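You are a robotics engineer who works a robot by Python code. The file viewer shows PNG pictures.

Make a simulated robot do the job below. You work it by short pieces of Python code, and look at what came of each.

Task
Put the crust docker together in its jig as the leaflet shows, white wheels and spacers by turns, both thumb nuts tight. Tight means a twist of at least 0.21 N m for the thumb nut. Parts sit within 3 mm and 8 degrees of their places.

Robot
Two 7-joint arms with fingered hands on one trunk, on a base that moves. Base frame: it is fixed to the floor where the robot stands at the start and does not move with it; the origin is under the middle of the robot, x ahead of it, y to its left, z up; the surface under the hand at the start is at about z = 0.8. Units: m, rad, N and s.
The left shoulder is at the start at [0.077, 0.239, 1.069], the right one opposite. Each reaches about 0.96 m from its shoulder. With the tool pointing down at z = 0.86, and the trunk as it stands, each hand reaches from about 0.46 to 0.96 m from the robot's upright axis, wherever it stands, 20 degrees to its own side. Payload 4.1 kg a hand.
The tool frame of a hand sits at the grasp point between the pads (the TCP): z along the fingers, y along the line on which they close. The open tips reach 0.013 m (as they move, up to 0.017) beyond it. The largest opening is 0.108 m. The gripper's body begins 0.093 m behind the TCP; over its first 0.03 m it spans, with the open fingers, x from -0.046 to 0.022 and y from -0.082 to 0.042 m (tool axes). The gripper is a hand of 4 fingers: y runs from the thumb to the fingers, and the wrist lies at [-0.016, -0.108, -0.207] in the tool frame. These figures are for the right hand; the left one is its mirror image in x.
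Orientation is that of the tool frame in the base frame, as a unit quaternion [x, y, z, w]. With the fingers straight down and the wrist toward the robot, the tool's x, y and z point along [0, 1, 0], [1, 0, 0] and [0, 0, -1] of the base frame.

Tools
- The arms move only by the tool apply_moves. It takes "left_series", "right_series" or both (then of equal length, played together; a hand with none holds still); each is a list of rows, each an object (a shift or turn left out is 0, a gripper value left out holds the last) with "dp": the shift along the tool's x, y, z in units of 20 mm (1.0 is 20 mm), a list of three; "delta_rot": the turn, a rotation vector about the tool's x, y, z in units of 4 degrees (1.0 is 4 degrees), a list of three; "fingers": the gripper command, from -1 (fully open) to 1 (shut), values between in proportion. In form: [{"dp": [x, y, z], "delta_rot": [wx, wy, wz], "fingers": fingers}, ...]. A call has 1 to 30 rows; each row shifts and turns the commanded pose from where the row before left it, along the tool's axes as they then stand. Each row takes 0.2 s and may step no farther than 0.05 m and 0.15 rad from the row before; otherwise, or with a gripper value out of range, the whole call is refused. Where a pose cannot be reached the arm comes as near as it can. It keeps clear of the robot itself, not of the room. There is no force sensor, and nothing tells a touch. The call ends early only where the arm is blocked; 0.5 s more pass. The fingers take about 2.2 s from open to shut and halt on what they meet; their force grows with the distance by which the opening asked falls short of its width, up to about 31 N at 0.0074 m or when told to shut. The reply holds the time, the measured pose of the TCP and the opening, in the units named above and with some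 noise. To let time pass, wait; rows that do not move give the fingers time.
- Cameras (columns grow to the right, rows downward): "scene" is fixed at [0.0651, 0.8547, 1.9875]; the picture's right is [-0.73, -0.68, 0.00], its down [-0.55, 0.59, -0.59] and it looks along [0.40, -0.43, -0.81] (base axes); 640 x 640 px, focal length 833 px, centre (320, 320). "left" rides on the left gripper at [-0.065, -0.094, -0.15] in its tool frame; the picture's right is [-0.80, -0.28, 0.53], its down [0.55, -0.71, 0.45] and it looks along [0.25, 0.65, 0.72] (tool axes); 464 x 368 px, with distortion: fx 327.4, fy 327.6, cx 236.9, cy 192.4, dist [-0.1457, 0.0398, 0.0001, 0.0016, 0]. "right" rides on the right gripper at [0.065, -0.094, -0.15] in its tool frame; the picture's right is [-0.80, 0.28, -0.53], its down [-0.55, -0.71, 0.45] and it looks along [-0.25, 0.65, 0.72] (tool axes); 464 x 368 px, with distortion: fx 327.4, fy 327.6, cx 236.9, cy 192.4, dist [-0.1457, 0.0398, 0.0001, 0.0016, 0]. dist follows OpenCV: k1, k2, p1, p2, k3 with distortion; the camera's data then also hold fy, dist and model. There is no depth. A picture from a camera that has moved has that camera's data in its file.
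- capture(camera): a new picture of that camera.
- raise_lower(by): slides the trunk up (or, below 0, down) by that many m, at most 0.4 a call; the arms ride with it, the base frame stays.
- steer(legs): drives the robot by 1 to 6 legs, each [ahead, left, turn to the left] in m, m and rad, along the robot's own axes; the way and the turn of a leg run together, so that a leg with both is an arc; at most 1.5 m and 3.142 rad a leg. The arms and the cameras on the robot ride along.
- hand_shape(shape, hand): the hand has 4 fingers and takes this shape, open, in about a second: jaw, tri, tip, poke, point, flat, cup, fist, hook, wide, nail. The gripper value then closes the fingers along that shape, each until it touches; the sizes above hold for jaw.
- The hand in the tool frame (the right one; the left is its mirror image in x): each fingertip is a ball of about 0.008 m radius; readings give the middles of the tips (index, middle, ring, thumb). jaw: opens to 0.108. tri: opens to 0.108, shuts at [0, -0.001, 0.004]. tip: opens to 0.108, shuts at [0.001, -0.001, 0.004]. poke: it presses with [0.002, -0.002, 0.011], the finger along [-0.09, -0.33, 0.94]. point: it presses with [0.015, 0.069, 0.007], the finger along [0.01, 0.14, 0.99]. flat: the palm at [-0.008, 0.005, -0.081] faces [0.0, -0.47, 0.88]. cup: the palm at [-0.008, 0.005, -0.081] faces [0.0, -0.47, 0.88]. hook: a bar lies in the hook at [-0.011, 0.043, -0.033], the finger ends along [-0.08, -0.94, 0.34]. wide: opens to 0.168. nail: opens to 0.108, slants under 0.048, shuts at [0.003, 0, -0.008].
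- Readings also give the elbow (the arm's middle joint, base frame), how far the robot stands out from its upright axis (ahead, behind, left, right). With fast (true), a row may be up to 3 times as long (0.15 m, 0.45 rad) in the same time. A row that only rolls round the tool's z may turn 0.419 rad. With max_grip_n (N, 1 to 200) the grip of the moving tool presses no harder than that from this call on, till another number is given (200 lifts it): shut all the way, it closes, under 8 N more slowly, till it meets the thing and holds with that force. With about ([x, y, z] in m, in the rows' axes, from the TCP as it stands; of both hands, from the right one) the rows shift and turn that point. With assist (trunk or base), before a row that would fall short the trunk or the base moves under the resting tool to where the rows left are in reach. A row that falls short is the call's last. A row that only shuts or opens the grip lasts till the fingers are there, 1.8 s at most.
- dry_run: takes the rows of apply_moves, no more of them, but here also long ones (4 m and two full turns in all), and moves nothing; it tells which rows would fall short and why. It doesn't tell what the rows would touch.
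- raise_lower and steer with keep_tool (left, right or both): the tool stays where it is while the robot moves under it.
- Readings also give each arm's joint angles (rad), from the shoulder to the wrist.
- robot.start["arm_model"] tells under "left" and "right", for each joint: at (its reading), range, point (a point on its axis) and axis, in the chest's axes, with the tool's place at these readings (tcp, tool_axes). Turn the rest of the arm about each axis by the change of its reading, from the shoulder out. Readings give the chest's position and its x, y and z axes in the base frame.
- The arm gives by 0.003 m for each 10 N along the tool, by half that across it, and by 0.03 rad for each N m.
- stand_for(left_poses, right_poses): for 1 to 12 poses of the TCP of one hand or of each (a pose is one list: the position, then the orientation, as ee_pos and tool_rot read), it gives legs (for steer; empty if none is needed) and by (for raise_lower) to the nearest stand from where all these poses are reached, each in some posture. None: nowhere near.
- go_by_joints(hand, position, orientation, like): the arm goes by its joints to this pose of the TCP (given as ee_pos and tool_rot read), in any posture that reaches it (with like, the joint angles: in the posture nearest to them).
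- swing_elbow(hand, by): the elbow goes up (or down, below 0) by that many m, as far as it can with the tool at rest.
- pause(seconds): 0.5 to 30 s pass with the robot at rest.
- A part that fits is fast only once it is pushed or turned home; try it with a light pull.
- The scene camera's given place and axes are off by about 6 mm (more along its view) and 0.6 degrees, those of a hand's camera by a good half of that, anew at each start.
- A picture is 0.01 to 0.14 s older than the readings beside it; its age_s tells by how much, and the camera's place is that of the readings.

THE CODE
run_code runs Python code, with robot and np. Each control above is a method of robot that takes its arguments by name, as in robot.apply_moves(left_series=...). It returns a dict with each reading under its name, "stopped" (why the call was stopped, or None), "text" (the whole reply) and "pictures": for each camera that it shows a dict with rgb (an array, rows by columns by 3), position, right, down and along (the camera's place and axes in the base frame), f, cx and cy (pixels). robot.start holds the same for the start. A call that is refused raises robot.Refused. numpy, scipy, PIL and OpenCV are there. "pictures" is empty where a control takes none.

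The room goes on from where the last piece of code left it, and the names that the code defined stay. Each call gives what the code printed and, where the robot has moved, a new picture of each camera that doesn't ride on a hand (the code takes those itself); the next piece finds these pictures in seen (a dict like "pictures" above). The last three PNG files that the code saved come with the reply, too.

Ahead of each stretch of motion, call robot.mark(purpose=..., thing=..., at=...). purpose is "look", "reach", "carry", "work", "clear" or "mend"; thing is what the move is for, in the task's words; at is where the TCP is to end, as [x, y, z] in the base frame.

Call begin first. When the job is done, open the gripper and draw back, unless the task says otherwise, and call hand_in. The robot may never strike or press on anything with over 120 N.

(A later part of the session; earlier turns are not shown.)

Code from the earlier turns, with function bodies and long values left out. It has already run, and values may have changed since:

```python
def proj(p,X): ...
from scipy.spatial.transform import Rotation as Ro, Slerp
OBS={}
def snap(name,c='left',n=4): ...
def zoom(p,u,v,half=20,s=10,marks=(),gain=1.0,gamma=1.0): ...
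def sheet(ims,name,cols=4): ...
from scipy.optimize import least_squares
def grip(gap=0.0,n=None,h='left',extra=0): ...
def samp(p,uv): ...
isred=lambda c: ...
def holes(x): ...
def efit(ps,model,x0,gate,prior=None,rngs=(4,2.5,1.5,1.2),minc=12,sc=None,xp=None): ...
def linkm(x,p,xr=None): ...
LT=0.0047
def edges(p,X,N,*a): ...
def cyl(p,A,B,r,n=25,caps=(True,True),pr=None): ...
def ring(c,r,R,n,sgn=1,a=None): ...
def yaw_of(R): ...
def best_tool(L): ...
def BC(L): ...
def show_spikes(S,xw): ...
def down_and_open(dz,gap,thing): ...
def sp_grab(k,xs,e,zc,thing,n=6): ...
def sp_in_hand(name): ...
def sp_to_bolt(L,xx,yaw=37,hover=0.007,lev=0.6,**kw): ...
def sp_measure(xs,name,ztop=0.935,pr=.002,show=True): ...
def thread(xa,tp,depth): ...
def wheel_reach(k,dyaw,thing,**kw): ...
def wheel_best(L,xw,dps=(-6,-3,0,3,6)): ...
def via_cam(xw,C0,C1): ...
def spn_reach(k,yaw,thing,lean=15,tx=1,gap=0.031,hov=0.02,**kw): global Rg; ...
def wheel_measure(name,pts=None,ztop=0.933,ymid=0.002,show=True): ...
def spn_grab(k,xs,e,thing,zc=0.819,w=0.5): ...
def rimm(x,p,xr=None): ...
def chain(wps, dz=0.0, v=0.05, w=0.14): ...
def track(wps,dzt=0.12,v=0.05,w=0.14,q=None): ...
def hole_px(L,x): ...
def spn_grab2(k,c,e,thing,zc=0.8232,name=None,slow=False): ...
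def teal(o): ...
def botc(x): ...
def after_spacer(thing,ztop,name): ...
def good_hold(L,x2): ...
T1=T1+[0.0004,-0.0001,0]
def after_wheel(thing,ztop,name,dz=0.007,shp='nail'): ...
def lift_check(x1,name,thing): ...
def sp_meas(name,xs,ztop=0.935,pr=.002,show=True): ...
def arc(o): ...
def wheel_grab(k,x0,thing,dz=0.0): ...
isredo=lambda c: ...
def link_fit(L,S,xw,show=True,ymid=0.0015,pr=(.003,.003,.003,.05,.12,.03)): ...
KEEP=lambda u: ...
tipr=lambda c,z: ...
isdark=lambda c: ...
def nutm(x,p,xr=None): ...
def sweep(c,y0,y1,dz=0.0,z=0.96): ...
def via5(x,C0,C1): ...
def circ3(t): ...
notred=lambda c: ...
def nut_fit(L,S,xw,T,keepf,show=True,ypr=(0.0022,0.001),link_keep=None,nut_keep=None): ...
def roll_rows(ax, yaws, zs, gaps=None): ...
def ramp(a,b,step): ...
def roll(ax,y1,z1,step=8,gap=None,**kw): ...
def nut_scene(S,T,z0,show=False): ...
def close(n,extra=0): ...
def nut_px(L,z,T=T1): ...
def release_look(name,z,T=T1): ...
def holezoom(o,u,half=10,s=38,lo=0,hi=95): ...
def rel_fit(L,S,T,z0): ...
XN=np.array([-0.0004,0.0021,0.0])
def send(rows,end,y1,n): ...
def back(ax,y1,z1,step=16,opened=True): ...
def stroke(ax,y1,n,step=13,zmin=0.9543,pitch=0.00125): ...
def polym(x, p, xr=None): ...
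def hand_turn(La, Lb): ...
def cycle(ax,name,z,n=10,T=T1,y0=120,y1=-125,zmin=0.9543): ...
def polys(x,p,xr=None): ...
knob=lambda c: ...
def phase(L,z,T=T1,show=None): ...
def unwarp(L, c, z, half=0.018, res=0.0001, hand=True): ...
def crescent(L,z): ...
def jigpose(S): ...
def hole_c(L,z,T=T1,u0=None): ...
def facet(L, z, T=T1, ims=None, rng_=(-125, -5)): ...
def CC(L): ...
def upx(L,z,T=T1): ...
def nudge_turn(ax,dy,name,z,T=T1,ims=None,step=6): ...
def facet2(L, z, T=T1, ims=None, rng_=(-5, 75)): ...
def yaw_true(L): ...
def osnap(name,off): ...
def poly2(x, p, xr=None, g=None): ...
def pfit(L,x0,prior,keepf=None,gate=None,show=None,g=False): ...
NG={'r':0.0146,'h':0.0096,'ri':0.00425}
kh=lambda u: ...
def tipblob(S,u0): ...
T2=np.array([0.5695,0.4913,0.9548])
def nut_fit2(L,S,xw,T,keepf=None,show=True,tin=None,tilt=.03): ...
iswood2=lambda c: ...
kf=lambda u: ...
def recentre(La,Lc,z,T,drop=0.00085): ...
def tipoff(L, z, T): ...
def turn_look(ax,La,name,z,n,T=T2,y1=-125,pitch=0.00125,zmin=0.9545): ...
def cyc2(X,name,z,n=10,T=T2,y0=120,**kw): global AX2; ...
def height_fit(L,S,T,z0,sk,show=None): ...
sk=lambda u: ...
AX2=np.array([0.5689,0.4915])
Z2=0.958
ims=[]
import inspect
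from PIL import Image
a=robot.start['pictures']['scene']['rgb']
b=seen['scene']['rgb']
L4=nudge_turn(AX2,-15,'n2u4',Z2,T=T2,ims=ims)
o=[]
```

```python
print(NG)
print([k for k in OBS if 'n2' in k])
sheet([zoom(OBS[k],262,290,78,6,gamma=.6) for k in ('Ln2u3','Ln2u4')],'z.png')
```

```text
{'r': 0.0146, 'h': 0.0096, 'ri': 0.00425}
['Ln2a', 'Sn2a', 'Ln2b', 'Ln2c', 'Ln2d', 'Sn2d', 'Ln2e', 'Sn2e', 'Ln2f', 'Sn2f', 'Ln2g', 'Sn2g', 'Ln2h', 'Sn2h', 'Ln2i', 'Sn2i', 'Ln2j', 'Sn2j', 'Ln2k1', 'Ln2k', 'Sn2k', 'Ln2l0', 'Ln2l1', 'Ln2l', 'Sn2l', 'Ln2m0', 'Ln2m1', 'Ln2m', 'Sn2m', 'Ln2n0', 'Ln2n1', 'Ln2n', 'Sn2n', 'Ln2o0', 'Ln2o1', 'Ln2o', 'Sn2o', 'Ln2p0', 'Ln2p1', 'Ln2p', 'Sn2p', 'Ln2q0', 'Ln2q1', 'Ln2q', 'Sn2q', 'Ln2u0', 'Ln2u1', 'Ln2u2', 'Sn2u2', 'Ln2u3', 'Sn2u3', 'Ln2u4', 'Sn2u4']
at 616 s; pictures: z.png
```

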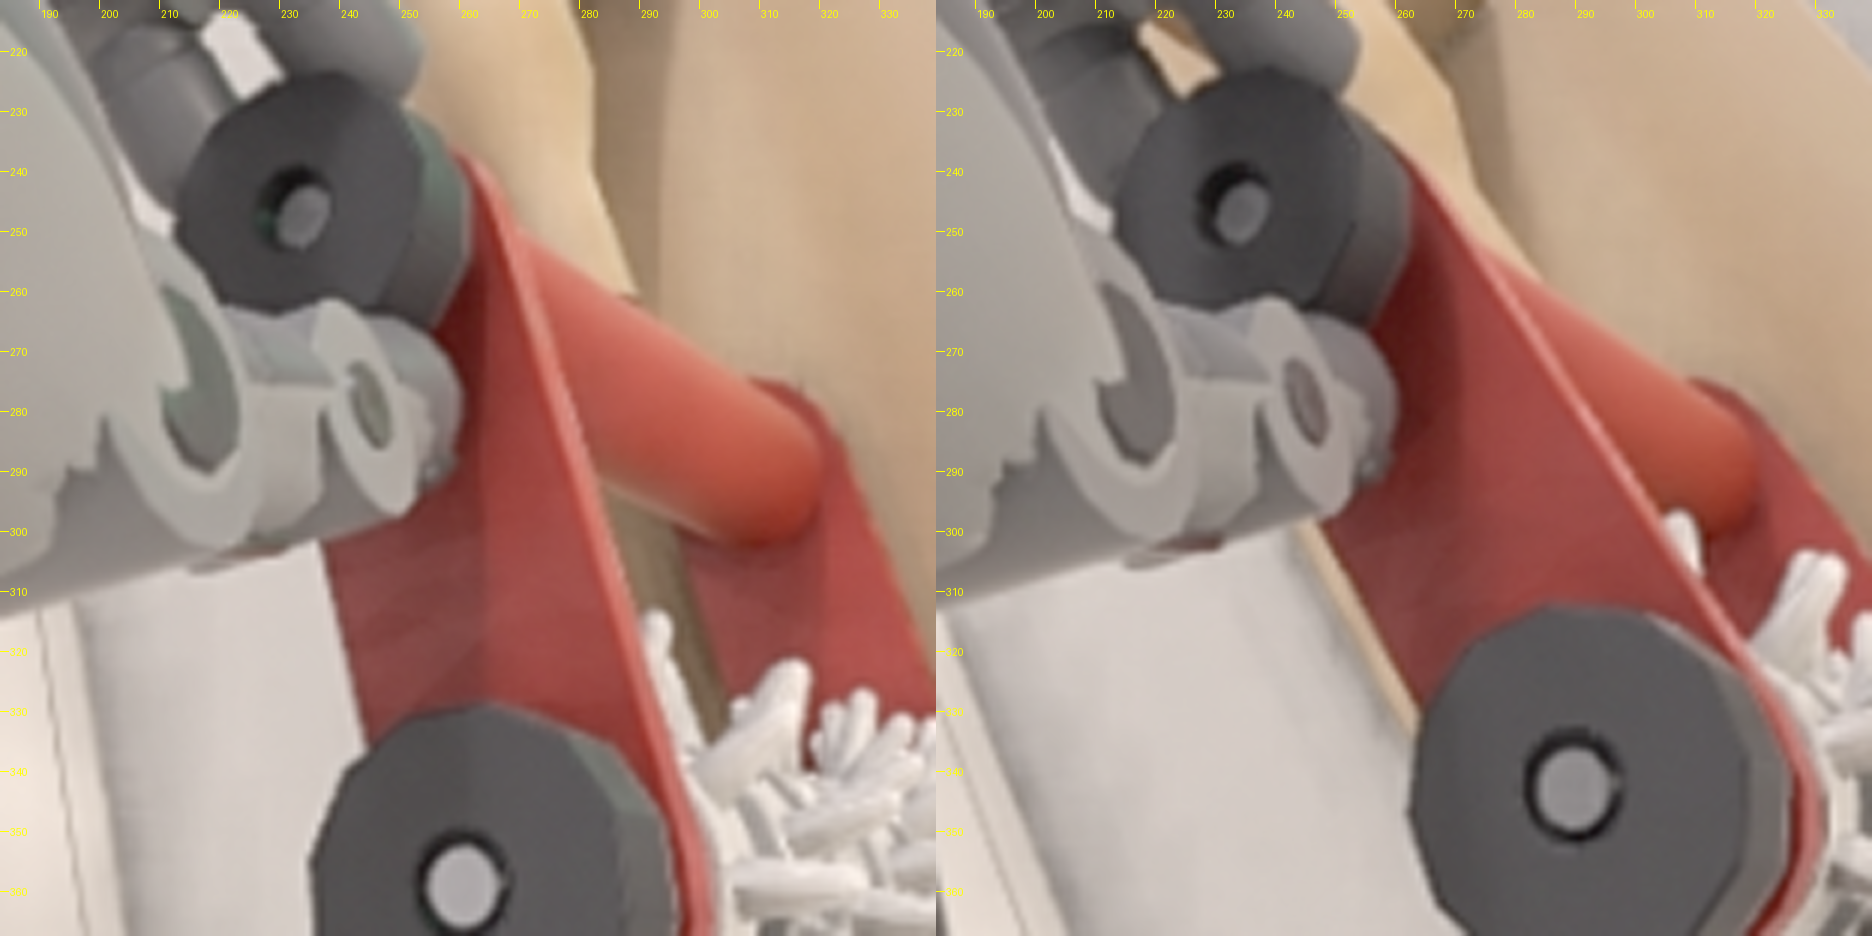

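```python
for k in [k for k in OBS if k.startswith('Ln1') or k.startswith('Ln2')]:
    L=OBS[k]; t=best_tool(L); 
    try: c=crescent(L,float(t[0][2])+0.002)
    except Exception as e: c=None
    print(k, np.round(t[0],4), round(yaw_of(t[1]),1), L['rd'].get('left_finger_gap'), L['rd'].get('clock'), c)
```

```text
Ln1a [0.6018 0.1763 0.8585] -91.8 0.1023 418.3 (np.float64(2.93), array([236.1, 252.3]))
Ln1b [0.601  0.1771 0.8243] -91.8 0.037 420.4 (np.float64(9.77), array([232. , 245.8]))
Ln1c [0.6009 0.1772 0.8243] -91.8 0.0222 421.9 (np.float64(9.77), array([232. , 245.8]))
Ln1d [0.6008 0.1781 0.8569] -91.8 0.0227 423.2 (np.float64(9.78), array([232.1, 245.5]))
Ln1e [0.5685 0.555  0.9737] 52.1 0.0219 427.9 (np.float64(9.31), array([231.5, 246.8]))
Ln1f [0.5666 0.554  0.9692] 52.0 0.0213 428.8 (np.float64(9.54), array([231.5, 247. ]))
Ln1g [0.5663 0.5538 0.9647] 52.2 0.0223 430.6 (np.float64(9.46), array([231.6, 247.2]))
Ln1h [0.5668 0.5581 0.9621] -119.9 0.0214 436.5 (np.float64(9.64), array([231.2, 247.5]))
Ln1i [0.5667 0.5582 0.9621] -119.9 0.0385 438.0 (np.float64(7.12), array([232.5, 249. ]))
Ln1j [0.5666 0.5543 0.9589] 110.2 0.0385 441.8 (np.float64(10.52), array([233.5, 245.3]))
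Ln1k [0.5666 0.5544 0.9591] 109.9 0.0239 443.1 (np.float64(10.56), array([232.9, 244.7]))
Ln1l [0.568  0.557  0.9581] -120.2 0.0218 448.5 (np.float64(6.77), array([233.3, 244.7]))
Ln1m [0.5682 0.5571 0.9575] -120.1 0.0392 450.1 (np.float64(6.2), array([230.7, 246.7]))
Ln1p0 [0.5678 0.5539 0.957 ] 120.0 0.0392 453.8 (np.float64(7.13), array([231.8, 242.9]))
Ln1p1 [0.5691 0.5577 0.957 ] -124.9 0.0234 459.1 (np.float64(5.54), array([233.4, 245.3]))
Ln1p [0.5689 0.5576 0.957 ] -124.9 0.0384 460.6 (np.float64(5.44), array([230.8, 246.6]))
Ln1q0 [0.5674 0.5537 0.9571] 120.0 0.0383 464.6 (np.float64(5.93), array([233.3, 243.7]))
Ln1q1 [0.5685 0.5575 0.9558] -124.8 0.0215 469.9 (np.float64(4.69), array([233.5, 246.6]))
Ln1q [0.5684 0.5576 0.956 ] -124.7 0.0393 471.4 (np.float64(4.62), array([231.3, 246.5]))
Ln1r0 [0.5668 0.5539 0.9563] 120.3 0.0393 475.3 (np.float64(4.86), array([234.7, 244.8]))
Ln1r1 [0.568  0.5574 0.9558] -124.6 0.0208 480.8 (np.float64(3.96), array([235.4, 247.4]))
Ln1r [0.5682 0.5573 0.9562] -124.5 0.0384 482.3 (np.float64(3.87), array([232.4, 248.1]))
Ln1s0 [0.5674 0.5536 0.9564] 120.2 0.0384 486.1 (np.float64(4.16), array([234.8, 245.1]))
Ln1s1 [0.568  0.5575 0.9549] -124.4 0.0224 491.4 (np.float64(2.73), array([235.2, 247.7]))
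Ln1s [0.568  0.558  0.9553] -124.9 0.0394 493.0 (np.float64(2.91), array([232. , 248.1]))
Ln1t0 [0.5664 0.5536 0.9563] 120.2 0.0394 496.9 (np.float64(3.04), array([237.7, 245.3]))
Ln1t1 [0.5681 0.5576 0.9557] -124.7 0.023 502.2 (np.float64(2.17), array([238.1, 246.4]))
Ln1t [0.5675 0.5579 0.9557] -124.8 0.0387 503.5 (np.float64(2.44), array([232.5, 248.9]))
Ln1u0 [0.5667 0.5579 0.9552] -49.5 0.0391 505.2 (np.float64(1.97), array([233.4, 246.7]))
Ln1u1 [0.5661 0.5575 0.9555] -49.7 0.0211 506.5 (np.float64(1.96), array([233.5, 248.4]))
Ln1u2 [0.567  0.558  0.9548] -64.2 0.0209 507.8 (np.float64(2.23), array([233.9, 247.5]))
Ln1u3 [0.5672 0.5582 0.955 ] -79.0 0.021 509.1 (np.float64(2.33), array([234.2, 247.3]))
Ln1u4 [0.5679 0.5581 0.955 ] -94.0 0.021 510.4 (np.float64(2.35), array([239.1, 244.5]))
Ln1u5 [0.5677 0.5587 0.9551] -94.6 0.0381 511.8 (np.float64(2.25), array([232.6, 245.7]))
Ln2a [ 0.7726 -0.2061  0.8522] -78.1 0.0387 517.5 (np.float64(2.52), array([233. , 249.8]))
Ln2b [ 0.7676 -0.2065  0.8241] -78.0 0.0387 519.0 (np.float64(7.39), array([232.2, 248.6]))
Ln2c [ 0.768  -0.2077  0.8241] -77.9 0.0287 520.5 (np.float64(7.32), array([232.7, 240.7]))
Ln2d [ 0.7678 -0.2062  0.8584] -78.0 0.0246 521.8 (np.float64(7.63), array([234. , 244.8]))
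Ln2e [0.5688 0.4933 0.975 ] -125.0 0.0237 526.6 (np.float64(7.79), array([233.9, 243.7]))
Ln2f [0.5666 0.4904 0.9748] 52.0 0.0227 531.7 (np.float64(8.03), array([234.9, 243.5]))
Ln2g [0.567  0.4909 0.9672] 51.9 0.0227 533.3 (np.float64(8.1), array([234.9, 243.5]))
Ln2h [0.5664 0.4916 0.9678] 52.0 0.0227 533.8 (np.float64(8.02), array([234.9, 243.5]))
Ln2i [0.5656 0.4916 0.9618] 51.8 0.0227 535.2 (np.float64(7.95), array([234.6, 243.2]))
Ln2j [0.5691 0.49   0.9589] 120.5 0.0391 538.7 (np.float64(10.44), array([230.7, 245.6]))
Ln2k1 [0.5682 0.4931 0.9573] -124.2 0.0243 544.0 (np.float64(2.34), array([229.5, 245.2]))
Ln2k [0.5683 0.4934 0.9569] -124.7 0.0384 545.5 (np.float64(9.8), array([225.6, 245.3]))
Ln2l0 [0.5696 0.4887 0.9604] 120.3 0.0386 549.4 (np.float64(10.36), array([232.1, 244.6]))
Ln2l1 [0.5709 0.4921 0.9593] -124.5 0.0236 554.9 (np.float64(3.46), array([232.5, 244.9]))
Ln2l [0.5707 0.492  0.9586] -124.5 0.0397 556.3 (np.float64(9.18), array([231.5, 243.5]))
Ln2m0 [0.5689 0.4882 0.9591] 120.4 0.0399 560.3 (np.float64(10.34), array([231.6, 243.6]))
Ln2m1 [0.57   0.4913 0.9586] -124.5 0.0237 565.6 (np.float64(9.83), array([232.3, 245.9]))
Ln2m [0.5698 0.492  0.9587] -124.5 0.0389 567.0 (np.float64(7.43), array([231.4, 245.8]))
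Ln2n0 [0.5703 0.4883 0.9599] 120.8 0.0392 570.8 (np.float64(10.02), array([232.4, 246. ]))
Ln2n1 [0.5708 0.4926 0.9599] -124.1 0.0233 576.1 (np.float64(6.3), array([233.7, 249.5]))
Ln2n [0.5703 0.493  0.9593] -124.5 0.0391 577.5 (np.float64(6.86), array([232.1, 246. ]))
Ln2o0 [0.5695 0.4886 0.9606] 120.8 0.0395 581.4 (np.float64(6.38), array([233.9, 245.6]))
Ln2o1 [0.5706 0.4921 0.9588] -124.2 0.024 586.7 (np.float64(5.81), array([234.9, 248.4]))
Ln2o [0.5706 0.4924 0.959 ] -124.2 0.038 588.1 (np.float64(5.74), array([234. , 246.3]))
Ln2p0 [0.5698 0.4893 0.9582] 120.9 0.0384 592.0 (np.float64(6.16), array([233.3, 246.6]))
Ln2p1 [0.5708 0.4921 0.9573] -124.2 0.023 597.1 (np.float64(4.98), array([234.1, 249.7]))
Ln2p [0.571  0.4924 0.9573] -124.1 0.0389 598.7 (np.float64(4.81), array([235.3, 247. ]))
Ln2q0 [0.5695 0.4885 0.9553] 120.6 0.0393 602.6 (np.float64(5.08), array([231.2, 240.7]))
Ln2q1 [0.5703 0.4921 0.9564] -124.4 0.0225 607.9 (np.float64(2.06), array([229.3, 246.5]))
Ln2q [0.5703 0.4928 0.9557] -124.2 0.0389 609.3 (np.float64(4.43), array([232.4, 245. ]))
Ln2u0 [0.568  0.4937 0.955 ] -54.1 0.0391 610.9 (np.float64(3.92), array([231.6, 245.7]))
Ln2u1 [0.5682 0.4936 0.955 ] -54.3 0.02 612.2 (np.float64(3.73), array([231.8, 247.2]))
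Ln2u2 [0.5683 0.4935 0.9549] -69.0 0.0201 613.5 (np.float64(4.31), array([231.6, 246.2]))
Ln2u3 [0.5692 0.4939 0.9556] -83.9 0.0199 614.9 (np.float64(4.4), array([232.1, 245.8]))
Ln2u4 [0.5695 0.4943 0.9551] -98.9 0.0193 616.2 (np.float64(4.5), array([232.5, 245.2]))
at 616 s; pictures: none, as the robot has not moved
```

```python
import types
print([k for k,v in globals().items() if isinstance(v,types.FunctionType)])
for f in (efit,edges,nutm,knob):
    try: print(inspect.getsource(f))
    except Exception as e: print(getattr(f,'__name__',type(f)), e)
ks=['Ln2e','Ln2f','Ln2q0','Ln2q','Ln2u0','Ln1u5']
sheet([Image.fromarray((255*(OBS[k]['rgb']/255.)**0.7).astype(np.uint8)).resize((696,552),Image.LANCZOS) for k in ks],'v.png',cols=3)
```

```text
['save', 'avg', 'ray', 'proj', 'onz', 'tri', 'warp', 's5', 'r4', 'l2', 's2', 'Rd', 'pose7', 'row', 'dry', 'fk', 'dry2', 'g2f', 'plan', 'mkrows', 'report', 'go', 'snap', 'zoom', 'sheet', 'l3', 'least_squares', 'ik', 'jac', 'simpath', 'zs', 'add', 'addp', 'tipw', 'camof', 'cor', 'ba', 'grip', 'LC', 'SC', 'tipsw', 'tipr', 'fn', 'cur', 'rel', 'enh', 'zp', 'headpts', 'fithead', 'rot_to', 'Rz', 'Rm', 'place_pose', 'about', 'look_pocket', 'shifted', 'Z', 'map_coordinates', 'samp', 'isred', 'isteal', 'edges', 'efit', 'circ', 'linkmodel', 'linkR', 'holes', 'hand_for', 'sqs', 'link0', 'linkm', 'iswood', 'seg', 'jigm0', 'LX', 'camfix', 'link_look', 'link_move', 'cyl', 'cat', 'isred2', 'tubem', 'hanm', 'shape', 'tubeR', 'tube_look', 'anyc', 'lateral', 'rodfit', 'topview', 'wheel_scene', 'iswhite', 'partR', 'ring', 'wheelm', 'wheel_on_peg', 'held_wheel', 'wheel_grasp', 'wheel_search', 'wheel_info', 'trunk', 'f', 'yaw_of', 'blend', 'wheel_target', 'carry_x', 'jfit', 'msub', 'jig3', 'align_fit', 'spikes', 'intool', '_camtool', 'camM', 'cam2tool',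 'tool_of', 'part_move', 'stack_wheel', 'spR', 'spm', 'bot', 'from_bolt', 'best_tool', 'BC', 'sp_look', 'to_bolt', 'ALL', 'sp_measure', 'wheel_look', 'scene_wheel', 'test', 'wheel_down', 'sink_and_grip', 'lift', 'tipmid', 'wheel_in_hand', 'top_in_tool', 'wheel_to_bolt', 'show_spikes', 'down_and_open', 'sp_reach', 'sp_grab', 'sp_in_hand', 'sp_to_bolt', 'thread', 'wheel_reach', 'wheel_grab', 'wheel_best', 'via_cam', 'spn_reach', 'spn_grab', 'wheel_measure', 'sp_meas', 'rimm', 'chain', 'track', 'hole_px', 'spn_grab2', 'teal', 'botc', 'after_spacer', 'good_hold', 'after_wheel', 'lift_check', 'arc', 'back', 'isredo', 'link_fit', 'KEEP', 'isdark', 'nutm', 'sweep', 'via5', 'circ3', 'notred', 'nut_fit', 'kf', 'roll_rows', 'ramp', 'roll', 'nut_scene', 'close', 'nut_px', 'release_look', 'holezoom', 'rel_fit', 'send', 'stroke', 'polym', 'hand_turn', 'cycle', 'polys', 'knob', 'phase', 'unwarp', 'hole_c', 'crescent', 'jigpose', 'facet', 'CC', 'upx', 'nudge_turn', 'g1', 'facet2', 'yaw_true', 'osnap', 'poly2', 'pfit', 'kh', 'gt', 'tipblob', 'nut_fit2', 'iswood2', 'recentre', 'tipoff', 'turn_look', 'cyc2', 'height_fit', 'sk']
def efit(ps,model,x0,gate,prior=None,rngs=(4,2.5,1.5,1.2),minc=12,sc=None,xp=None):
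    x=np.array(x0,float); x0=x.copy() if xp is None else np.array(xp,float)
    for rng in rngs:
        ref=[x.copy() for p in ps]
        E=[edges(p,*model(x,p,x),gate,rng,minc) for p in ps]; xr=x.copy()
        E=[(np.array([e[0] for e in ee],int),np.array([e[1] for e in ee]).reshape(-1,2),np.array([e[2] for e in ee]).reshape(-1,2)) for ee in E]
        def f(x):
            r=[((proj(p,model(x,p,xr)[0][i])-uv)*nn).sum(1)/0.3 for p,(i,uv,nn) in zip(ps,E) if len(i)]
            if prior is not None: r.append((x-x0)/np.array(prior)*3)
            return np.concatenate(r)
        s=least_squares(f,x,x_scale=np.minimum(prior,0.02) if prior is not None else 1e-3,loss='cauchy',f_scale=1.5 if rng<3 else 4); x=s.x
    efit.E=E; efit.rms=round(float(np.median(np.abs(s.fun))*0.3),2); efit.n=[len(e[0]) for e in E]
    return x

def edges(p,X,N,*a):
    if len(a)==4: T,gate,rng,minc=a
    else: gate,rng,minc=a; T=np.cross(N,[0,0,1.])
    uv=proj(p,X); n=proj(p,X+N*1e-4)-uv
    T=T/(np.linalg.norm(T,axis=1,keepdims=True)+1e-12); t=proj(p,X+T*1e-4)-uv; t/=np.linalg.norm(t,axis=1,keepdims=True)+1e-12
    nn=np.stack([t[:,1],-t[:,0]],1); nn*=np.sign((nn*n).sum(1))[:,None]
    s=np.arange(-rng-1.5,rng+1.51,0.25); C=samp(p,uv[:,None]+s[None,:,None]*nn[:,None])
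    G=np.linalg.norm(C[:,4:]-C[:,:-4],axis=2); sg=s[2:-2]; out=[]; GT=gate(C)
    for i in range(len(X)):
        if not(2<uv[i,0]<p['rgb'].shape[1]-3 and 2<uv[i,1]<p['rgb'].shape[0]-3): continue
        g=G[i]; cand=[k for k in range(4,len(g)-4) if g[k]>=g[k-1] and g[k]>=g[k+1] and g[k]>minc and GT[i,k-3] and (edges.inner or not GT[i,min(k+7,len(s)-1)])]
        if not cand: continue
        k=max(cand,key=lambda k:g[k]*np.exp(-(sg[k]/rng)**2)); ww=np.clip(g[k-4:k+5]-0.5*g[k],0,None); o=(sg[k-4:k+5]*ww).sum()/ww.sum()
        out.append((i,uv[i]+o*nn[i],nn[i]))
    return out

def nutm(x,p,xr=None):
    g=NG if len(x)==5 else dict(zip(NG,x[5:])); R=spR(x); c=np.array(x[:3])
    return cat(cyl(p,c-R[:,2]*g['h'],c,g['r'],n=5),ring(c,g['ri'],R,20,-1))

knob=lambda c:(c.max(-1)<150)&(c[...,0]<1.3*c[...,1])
at 616 s; pictures: none, as the robot has not moved
```

```python
ks=['Ln2e','Ln2f','Ln2q0','Ln2q','Ln2u0','Ln1u5']
sheet([Image.fromarray((255*(OBS[k]['rgb'][130:368,130:400]/255.)**0.7).astype(np.uint8)).resize((540,476),Image.LANCZOS) for k in ks],'v2.png',cols=3)
```

```text
at 616 s; pictures: v2.png
```

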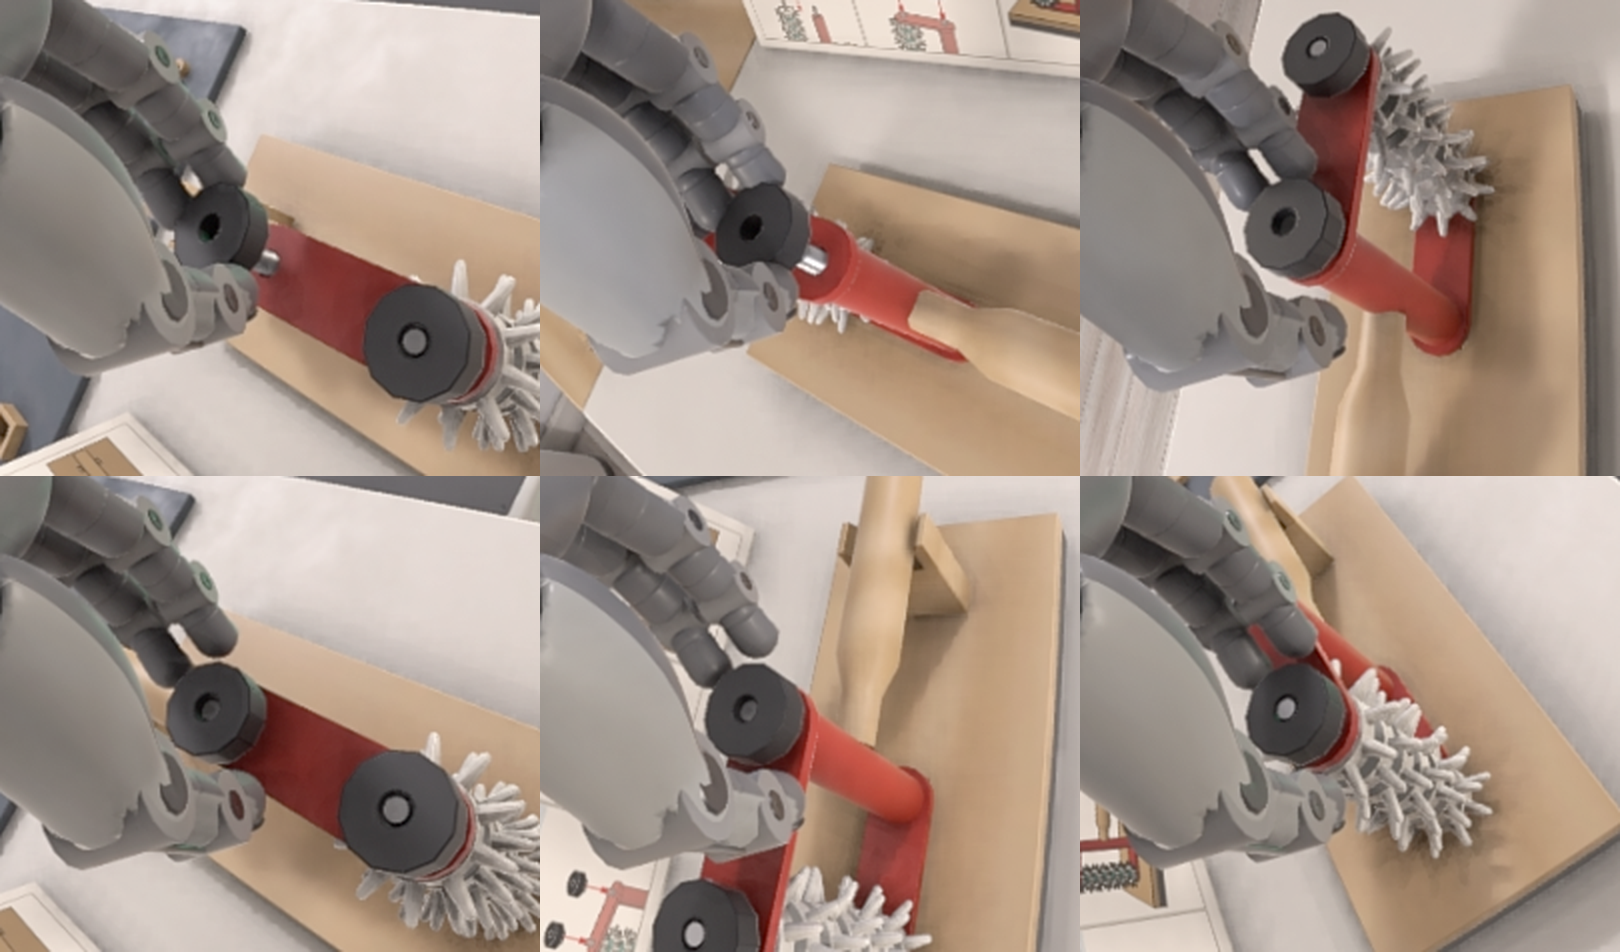

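```python
print(LT)
sheet([zoom(OBS['Ln2u0'],250,300,70,6,gamma=.6),zoom(OBS['Ln2q0'],250,205,70,6,gamma=.6)],'z.png')
```

```text
0.0047
at 616 s; pictures: z.png
```

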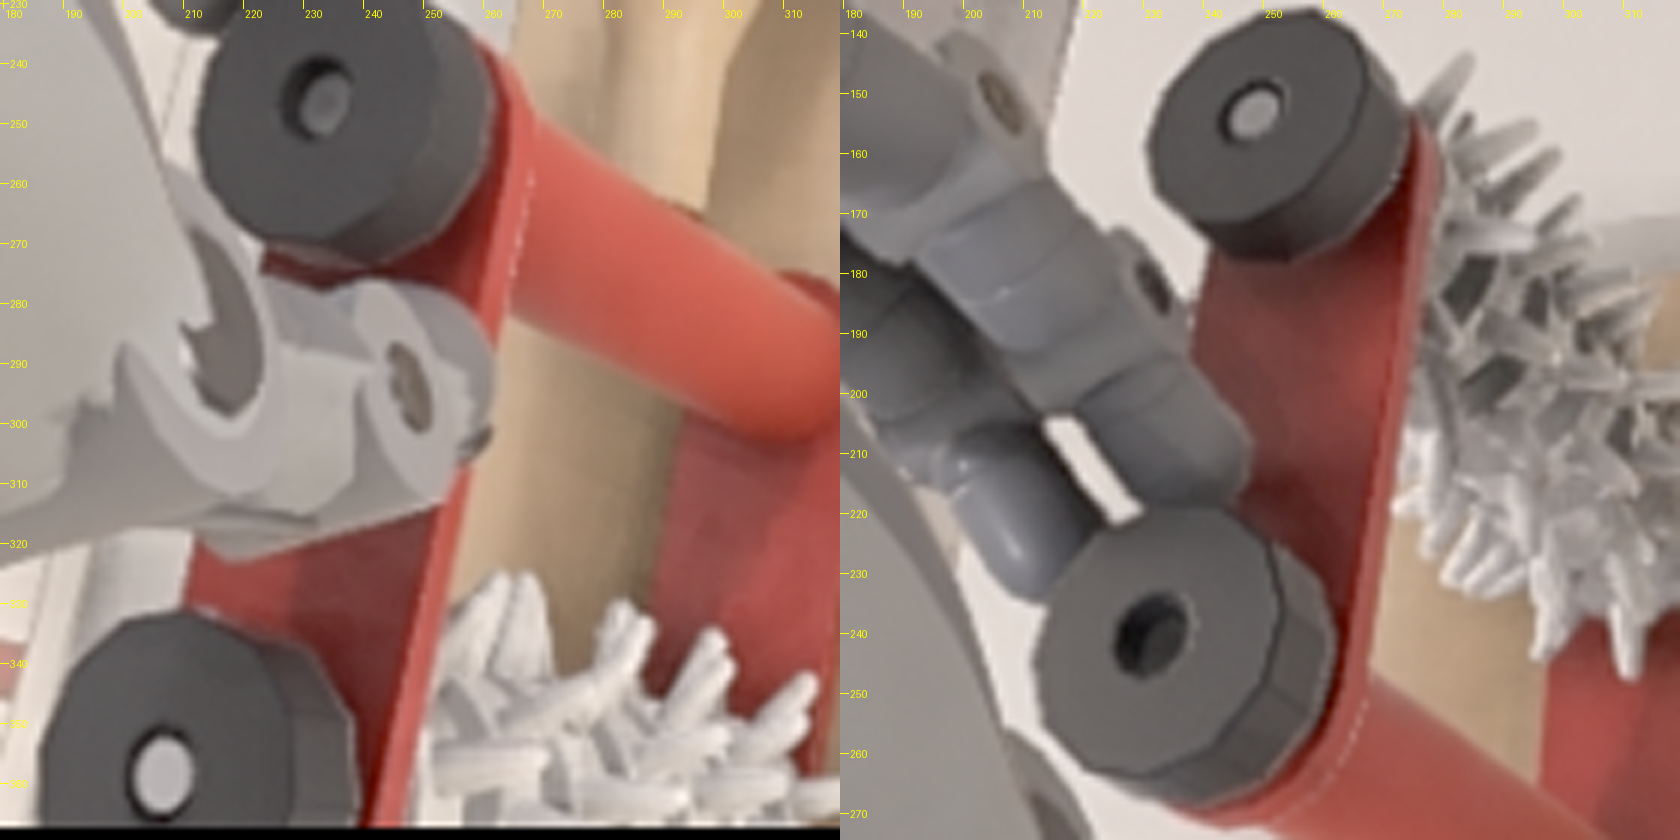

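```python
def camc(C,d,t):
    Q=Ro.from_rotvec(d[3:]).as_matrix(); q=dict(C); q['position']=t+Q@(np.array(C['position'])-t)+d[:3]
    for a in('right','down','along'): q[a]=Q@np.array(C[a])
    return q
views=['Ln2q0','Ln2p0','Ln2q','Ln2u0','Ln2u2','Ln2u3','Ln2u4','Ln2f']
Cs=[BC(OBS[k]) for k in views]
# x: link c(3), yaw, hw, tiltx, tilty, LT ; nut1 (3); nut2 xy; nut2 z per view ; cams
nv=len(views)
x0=np.r_[0.569,0.5238,0.940,0.012,0.012,0,0,0.004, 0.5687,0.5563,0.9556, 0.5695,0.4913, [0.9588,0.9597,0.958,0.958,0.958,0.958,0.958,0.958], np.zeros(6*nv)]
pr=np.r_[.003,.003,.003,.05,.002,.08,.08,.002, .003,.003,.004,.003,.003,[.004]*nv,np.tile([.0008]*3+[.004]*3,nv)]
def lx(x): return np.r_[x[:5],0.004,x[5],x[6],x[7]]
def mods(x,i,xr):
    C=camc(Cs[i],x[13+nv+6*i:13+nv+6*i+6],np.array([0.569,0.51,0.95])); Cr=camc(Cs[i],xr[13+nv+6*i:13+nv+6*i+6],np.array([0.569,0.51,0.95]))
    X,N=linkm(lx(x),Cr,lx(xr)); keep=np.ones(len(X),bool); keep[48:96]=False
    out=[(X[keep],N[keep],np.cross(N[keep],[0,0,1.]),isred,False)]
    n1=x[8:11]; out.append((*ring(n1,NG['ri'],np.eye(3),24,-1),knob,True))
    out.append((*cyl(Cr,n1-[0,0,NG['h']],n1,0.0147,n=5),knob,False))
    if views[i]!='Ln2f':
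        n2=np.r_[x[11:13],x[13+i]]; out.append((*ring(n2,NG['ri'],np.eye(3),24,-1),knob,True)); out.append((*cyl(Cr,n2-[0,0,NG['h']],n2,0.0147,n=5),knob,False))
    return C,out
x=x0.copy()
for rng in (4,3,2,1.5,1.2):
    E=[]; xr=x.copy()
    for i in range(nv):
        C,out=mods(x,i,xr); ee=[]
        for j,(X,N,T,g,inner) in enumerate(out):
            edges.inner=inner; e=edges(C,X,N,T,g,rng,7)
            if j==0:
                # drop points hidden by nuts: outer colour must not be dark knob
                e=[a for a in e if not knob(samp(C,(a[1]+2*a[2])[None,None]))[0,0]]
            ee.append((np.array([a[0] for a in e],int),np.array([a[1] for a in e]).reshape(-1,2),np.array([a[2] for a in e]).reshape(-1,2)))
        E.append(ee)
    def ff(x):
        r=[]
        for i in range(nv):
            C,out=mods(x,i,xr)
            for (X,N,T,g,inn),(ii,uv,nn) in zip(out,E[i]):
                if len(ii):
                    d=((proj(C,X[ii])-uv)*nn).sum(1)/0.35; k=1.5 if rng<3 else 4
                    r.append(np.sign(d)*k*np.sqrt(np.log1p((d/k)**2)))
        r.append((x-x0)/pr); return np.concatenate(r)
    s=least_squares(ff,x,x_scale=pr,max_nfev=15); x=s.x
sd=np.sqrt(np.diag(np.linalg.inv(s.jac.T@s.jac)))
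print('link',np.round(x[:8],4),np.round(sd[:8],4)); h1,h2=holes(lx(x)); print('holes',h1.round(4),h2.round(4))
print('nut1',x[8:11].round(4),'nut2',x[11:13].round(4),x[13:13+nv].round(4))
print('over link mm',(x[10]-h1[2])*1e3,((x[13:13+nv]-h2[2])*1e3).round(1))
o=[]
for i in range(nv):
    C,out=mods(x,i,x); o.append(zoom(OBS[views[i]],262,285 if views[i] not in('Ln2q0','Ln2p0','Ln2f') else 210,85,3,gamma=.7,marks=[proj(C,out[j][0][E[i][j][0]]) for j in range(len(out)) if len(E[i][j][0])]))
sheet(o,'fit.png'); XF=x.copy()
```

```text
link [ 0.5682  0.525   0.9411  0.0076  0.0139 -0.0239 -0.0338  0.0045] [0.0003 0.0003 0.0005 0.0023 0.0001 0.0053 0.0175 0.0005]
holes [0.568  0.5575 0.9403] [0.5684 0.4925 0.9419]
nut1 [0.5681 0.5569 0.9554] nut2 [0.5688 0.4925] [0.9581 0.9591 0.9571 0.9575 0.9581 0.9578 0.9571 0.958 ]
over link mm 15.08882911691678 [16.2 17.3 15.2 15.7 16.2 16.  15.3 16.1]
at 616 s; pictures: none, as the robot has not moved
```

```python
robot.mark(purpose='work',thing='thumb nut 2',at=[0.5700,0.4934,0.955])
L5=nudge_turn(AX2,-20,'n2u5',Z2,T=T2,ims=ims)
def unws(keys,name='unw.png'):
    o=[]
    for k in keys:
        L=OBS[k]; c=hole_c(L,Z2,T2); u=unwarp(L,c,Z2,half=0.021,hand=True); u=255*(np.clip(u,0,255)/255)**0.5
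        u=np.clip((u-40)*2.2,0,255); o.append(Image.fromarray(u.astype(np.uint8)))
    sheet(o,name)
unws(['Ln2u2','Ln2u3','Ln2u4','Ln2u5'])
Image.fromarray(L5['rgb'].astype(np.uint8)).resize((928,736),Image.LANCZOS).save('L4.png')
```

```text
t 617.7 left pos [0.5704 0.4928 0.9559] err mm [ 0.1 -0.3  1.2] rot err deg [ 0.13 -0.39  1.15] gap 0.0192 stopped None
   [[-0.0099, 0.0198, 0.0046], [0.0096, 0.0153, 0.003], [0.0279, -0.0036, -0.0708], [0.0005, -0.0192, 0.0031]]
  yaw -120 [237.2 242.6] (17.4, 18.5, 0.156) (19.9, 21.0, 0.177)
  jig corner shift px [-0.04  0.03]
at 618 s; pictures: scene, unw.png, L4.png
```

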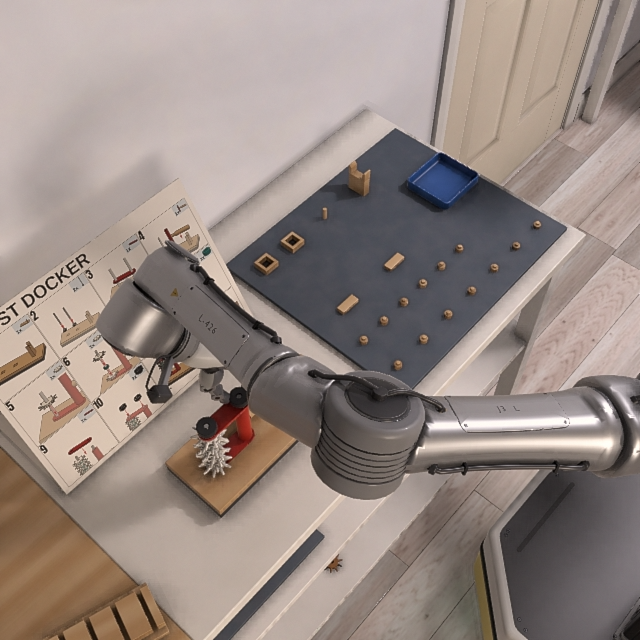

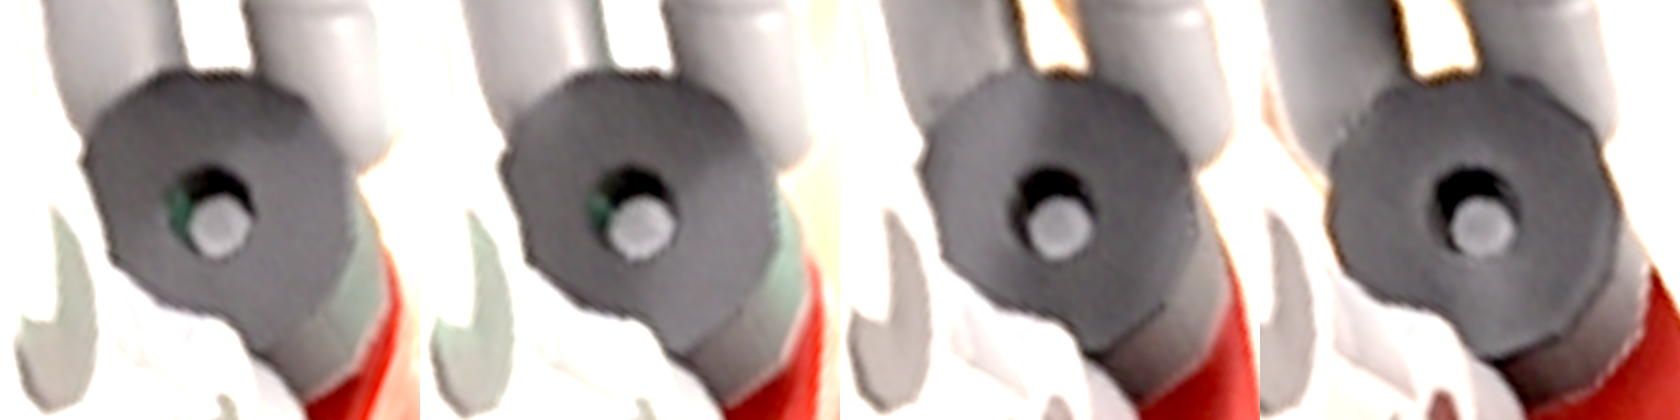

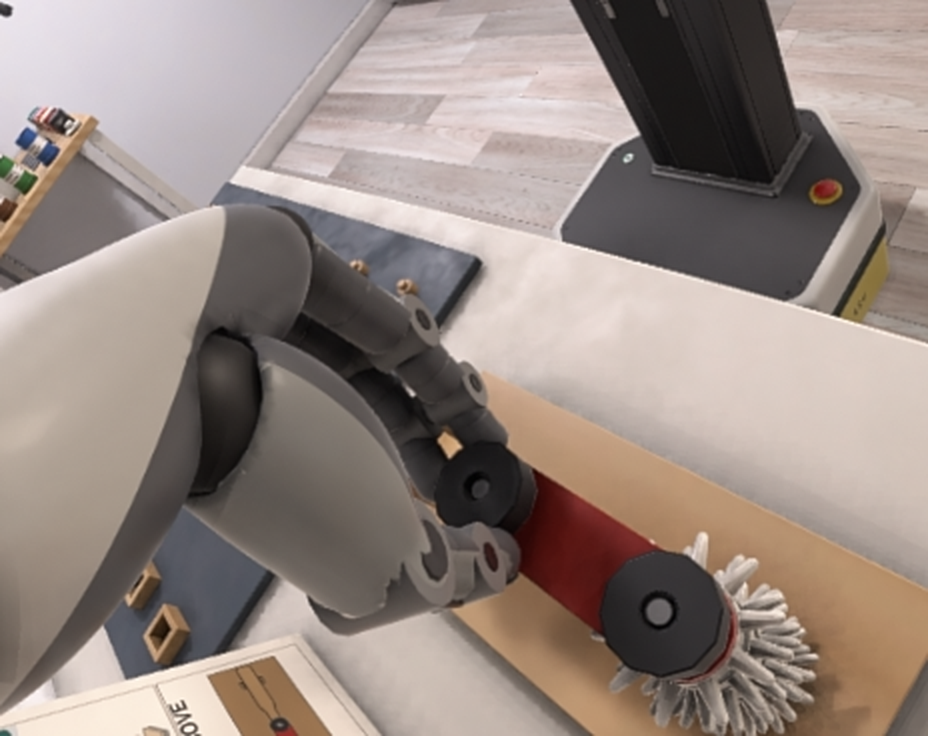

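```python
robot.mark(purpose='work',thing='thumb nut 2',at=[0.5700,0.4934,0.955])
grip(0.039,n=30)
L6=snap('left','Ln2u6') if 'name' in inspect.signature(snap).parameters else None
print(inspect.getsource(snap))
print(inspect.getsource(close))
```

```text
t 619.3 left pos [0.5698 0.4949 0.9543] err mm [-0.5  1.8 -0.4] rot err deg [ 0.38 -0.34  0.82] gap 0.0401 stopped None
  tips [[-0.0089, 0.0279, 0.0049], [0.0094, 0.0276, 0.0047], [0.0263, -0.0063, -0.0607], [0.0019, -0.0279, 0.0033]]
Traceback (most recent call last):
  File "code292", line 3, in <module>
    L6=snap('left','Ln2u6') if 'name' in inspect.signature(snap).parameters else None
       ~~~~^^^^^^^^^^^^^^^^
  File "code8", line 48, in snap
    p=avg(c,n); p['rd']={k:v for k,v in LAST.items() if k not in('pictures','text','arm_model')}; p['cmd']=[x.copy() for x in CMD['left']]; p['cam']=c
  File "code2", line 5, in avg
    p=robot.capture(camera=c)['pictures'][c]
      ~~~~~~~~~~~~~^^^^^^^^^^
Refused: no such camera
at 619 s; pictures: scene
```

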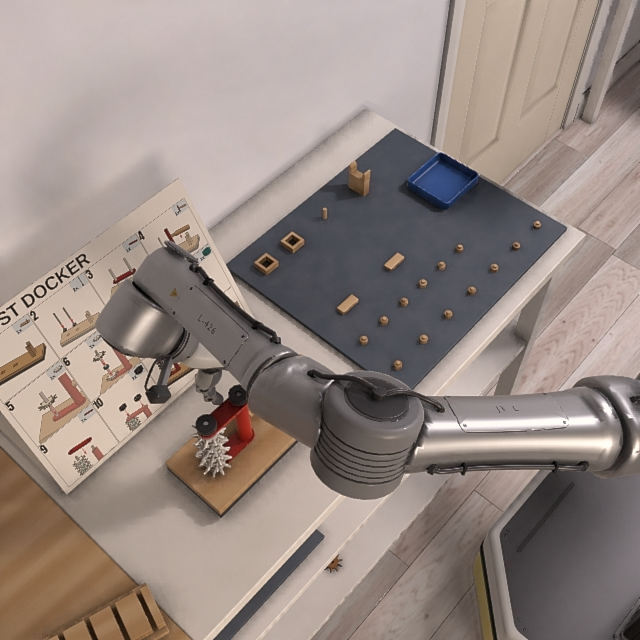

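```python
L6=snap('Ln2u6','left')
for a,b in (('Ln2u5','Ln2u6'),('Ln1u4','Ln1u5'),('Ln2q1','Ln2q'),('Ln1t1','Ln1t'),('Ln2p1','Ln2p'),('Ln2o1','Ln2o'),('Ln2u0','Ln2u1'),('Ln1u0','Ln1u1')):
    try:
        r=hand_turn(OBS[a],OBS[b]); print(a,b,np.degrees(r[0][:3]).round(2),(r[0][3:]*1e3).round(2),r[1:], round(yaw_of(best_tool(OBS[b])[1])-yaw_of(best_tool(OBS[a])[1]),2))
    except Exception as e: print(a,b,e)
print(upx(L6,Z2,T2),facet(L6,Z2,T2,rng_=(-20,95)),facet2(L6,Z2,T2),crescent(L6,0.957))
unws(['Ln2q','Ln2u4','Ln2u5','Ln2u6'])
sheet([zoom(OBS['Ln2q'],280,275,80,5,gamma=.6),zoom(L6,280,275,80,5,gamma=.6)],'z.png')
```

```text
Ln2u5 Ln2u6 [-0.34  0.85  0.09] [-0.37  2.78 -6.52] (150, 0.58510436153162) -0.29
Ln1u4 Ln1u5 [ 0.01  0.23 -0.47] [-0.75  0.63 -0.88] (115, 0.30426634223826454) -0.62
Ln2q1 Ln2q [-1.44  0.21  1.61] [ -7.53   6.21 -10.53] (142, 2.1183257614129616) 0.2
Ln1t1 Ln1t [ 0.2   0.44 -0.07] [-0.91  0.08 -2.45] (146, 0.2638863952689121) -0.11
Ln2p1 Ln2p [ 0.43  0.19 -0.15] [ 1.56 -0.07  1.53] (147, 0.46016128221532426) 0.13
Ln2o1 Ln2o [0.15 0.05 0.03] [0.03 0.62 0.24] (145, 0.1683680245782995) -0.01
Ln2u0 Ln2u1 [ 0.02 -0.2  -0.22] [ 0.05 -0.52  0.07] (75, 0.08324170198369531) -0.28
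Ln1u0 Ln1u1 [-0.01 -0.19 -0.19] [-0.38 -0.3   0.19] (114, 0.07295925052176244) -0.21
[229.9701 244.3398] (22.7, 23.5, 0.133) (21.7, 22.5, 0.165) (np.float64(4.43), array([230. , 244.3]))
at 619 s; pictures: unw.png, z.png
```

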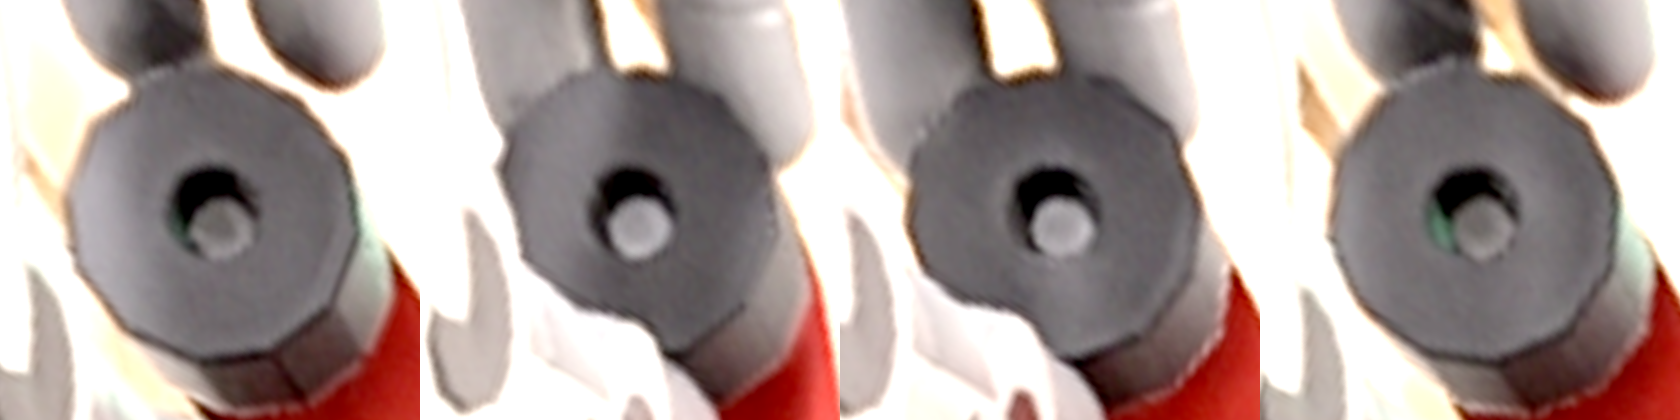

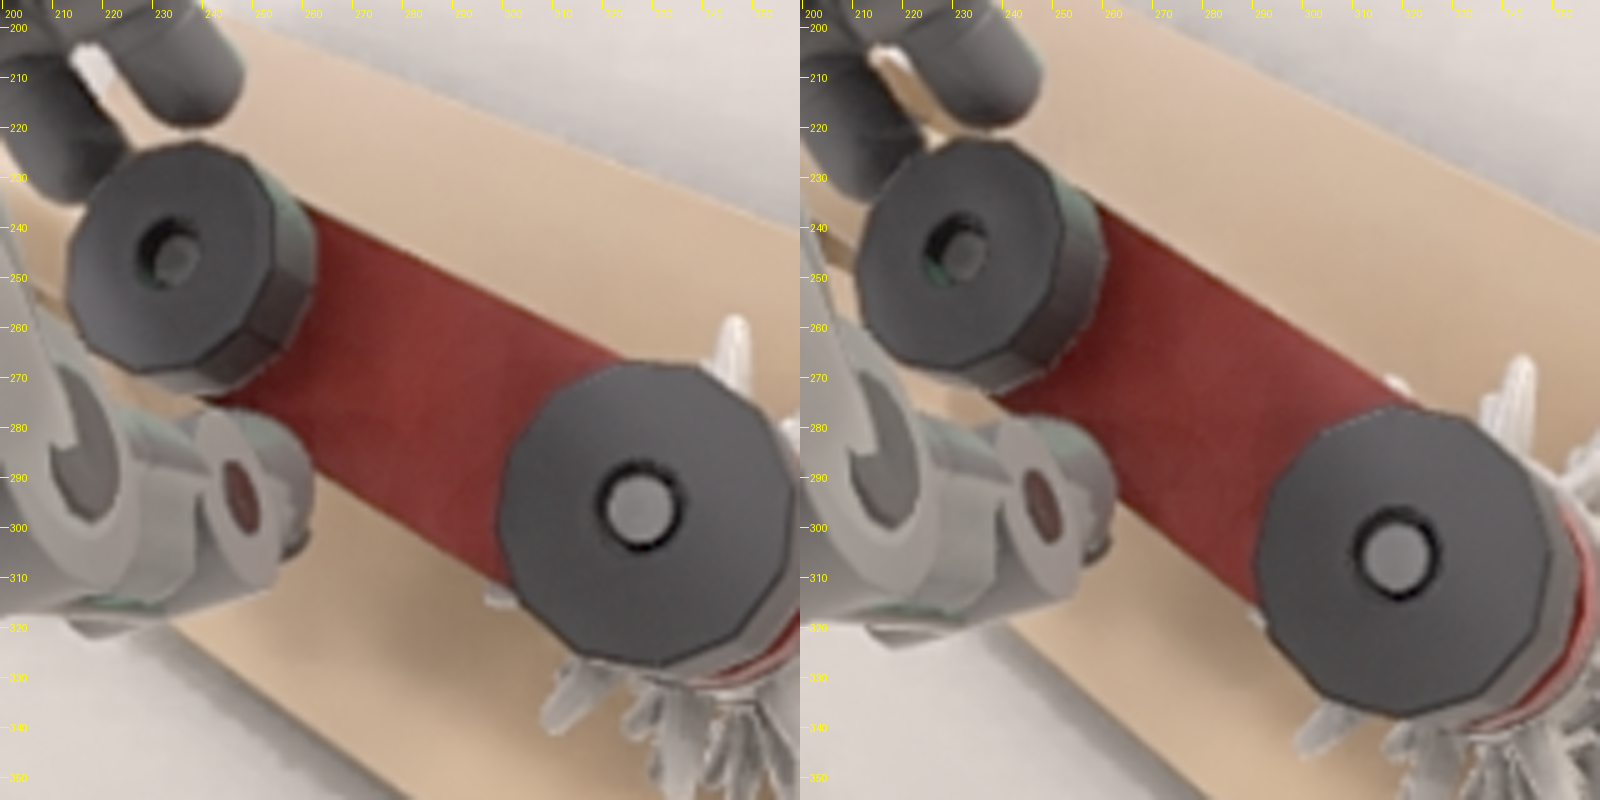

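```python
print(XN)
AX2=np.array([0.5689,0.4918])
robot.mark(purpose='work',thing='thumb nut 2',at=[0.5670,0.4910,0.956])
back(AX2,25,0.9560)
L=snap('Ln2v0'); S=snap('Sn2v0','scene')
print(upx(L,Z2,T2),hole_c(L,Z2,T2)[:3].round(4),facet(L,Z2,T2,rng_=(-20,95)),facet2(L,Z2,T2))
sheet([zoom(L,245,245,80,5,gamma=.6)],'z.png')
```

```text
[-0.0004  0.0021  0.    ]
t 621.9 left pos [0.5673 0.4933 0.9559] err mm [ 0.5  2.  -0.1] rot err deg [ 0.08 -0.73  1.24] gap 0.0408 stopped None
[233.674  246.2689] [0.5678 0.4915 0.958 ] (27.8, 24.0, 0.156) (27.3, 23.5, 0.222)
at 622 s; pictures: scene, z.png
```

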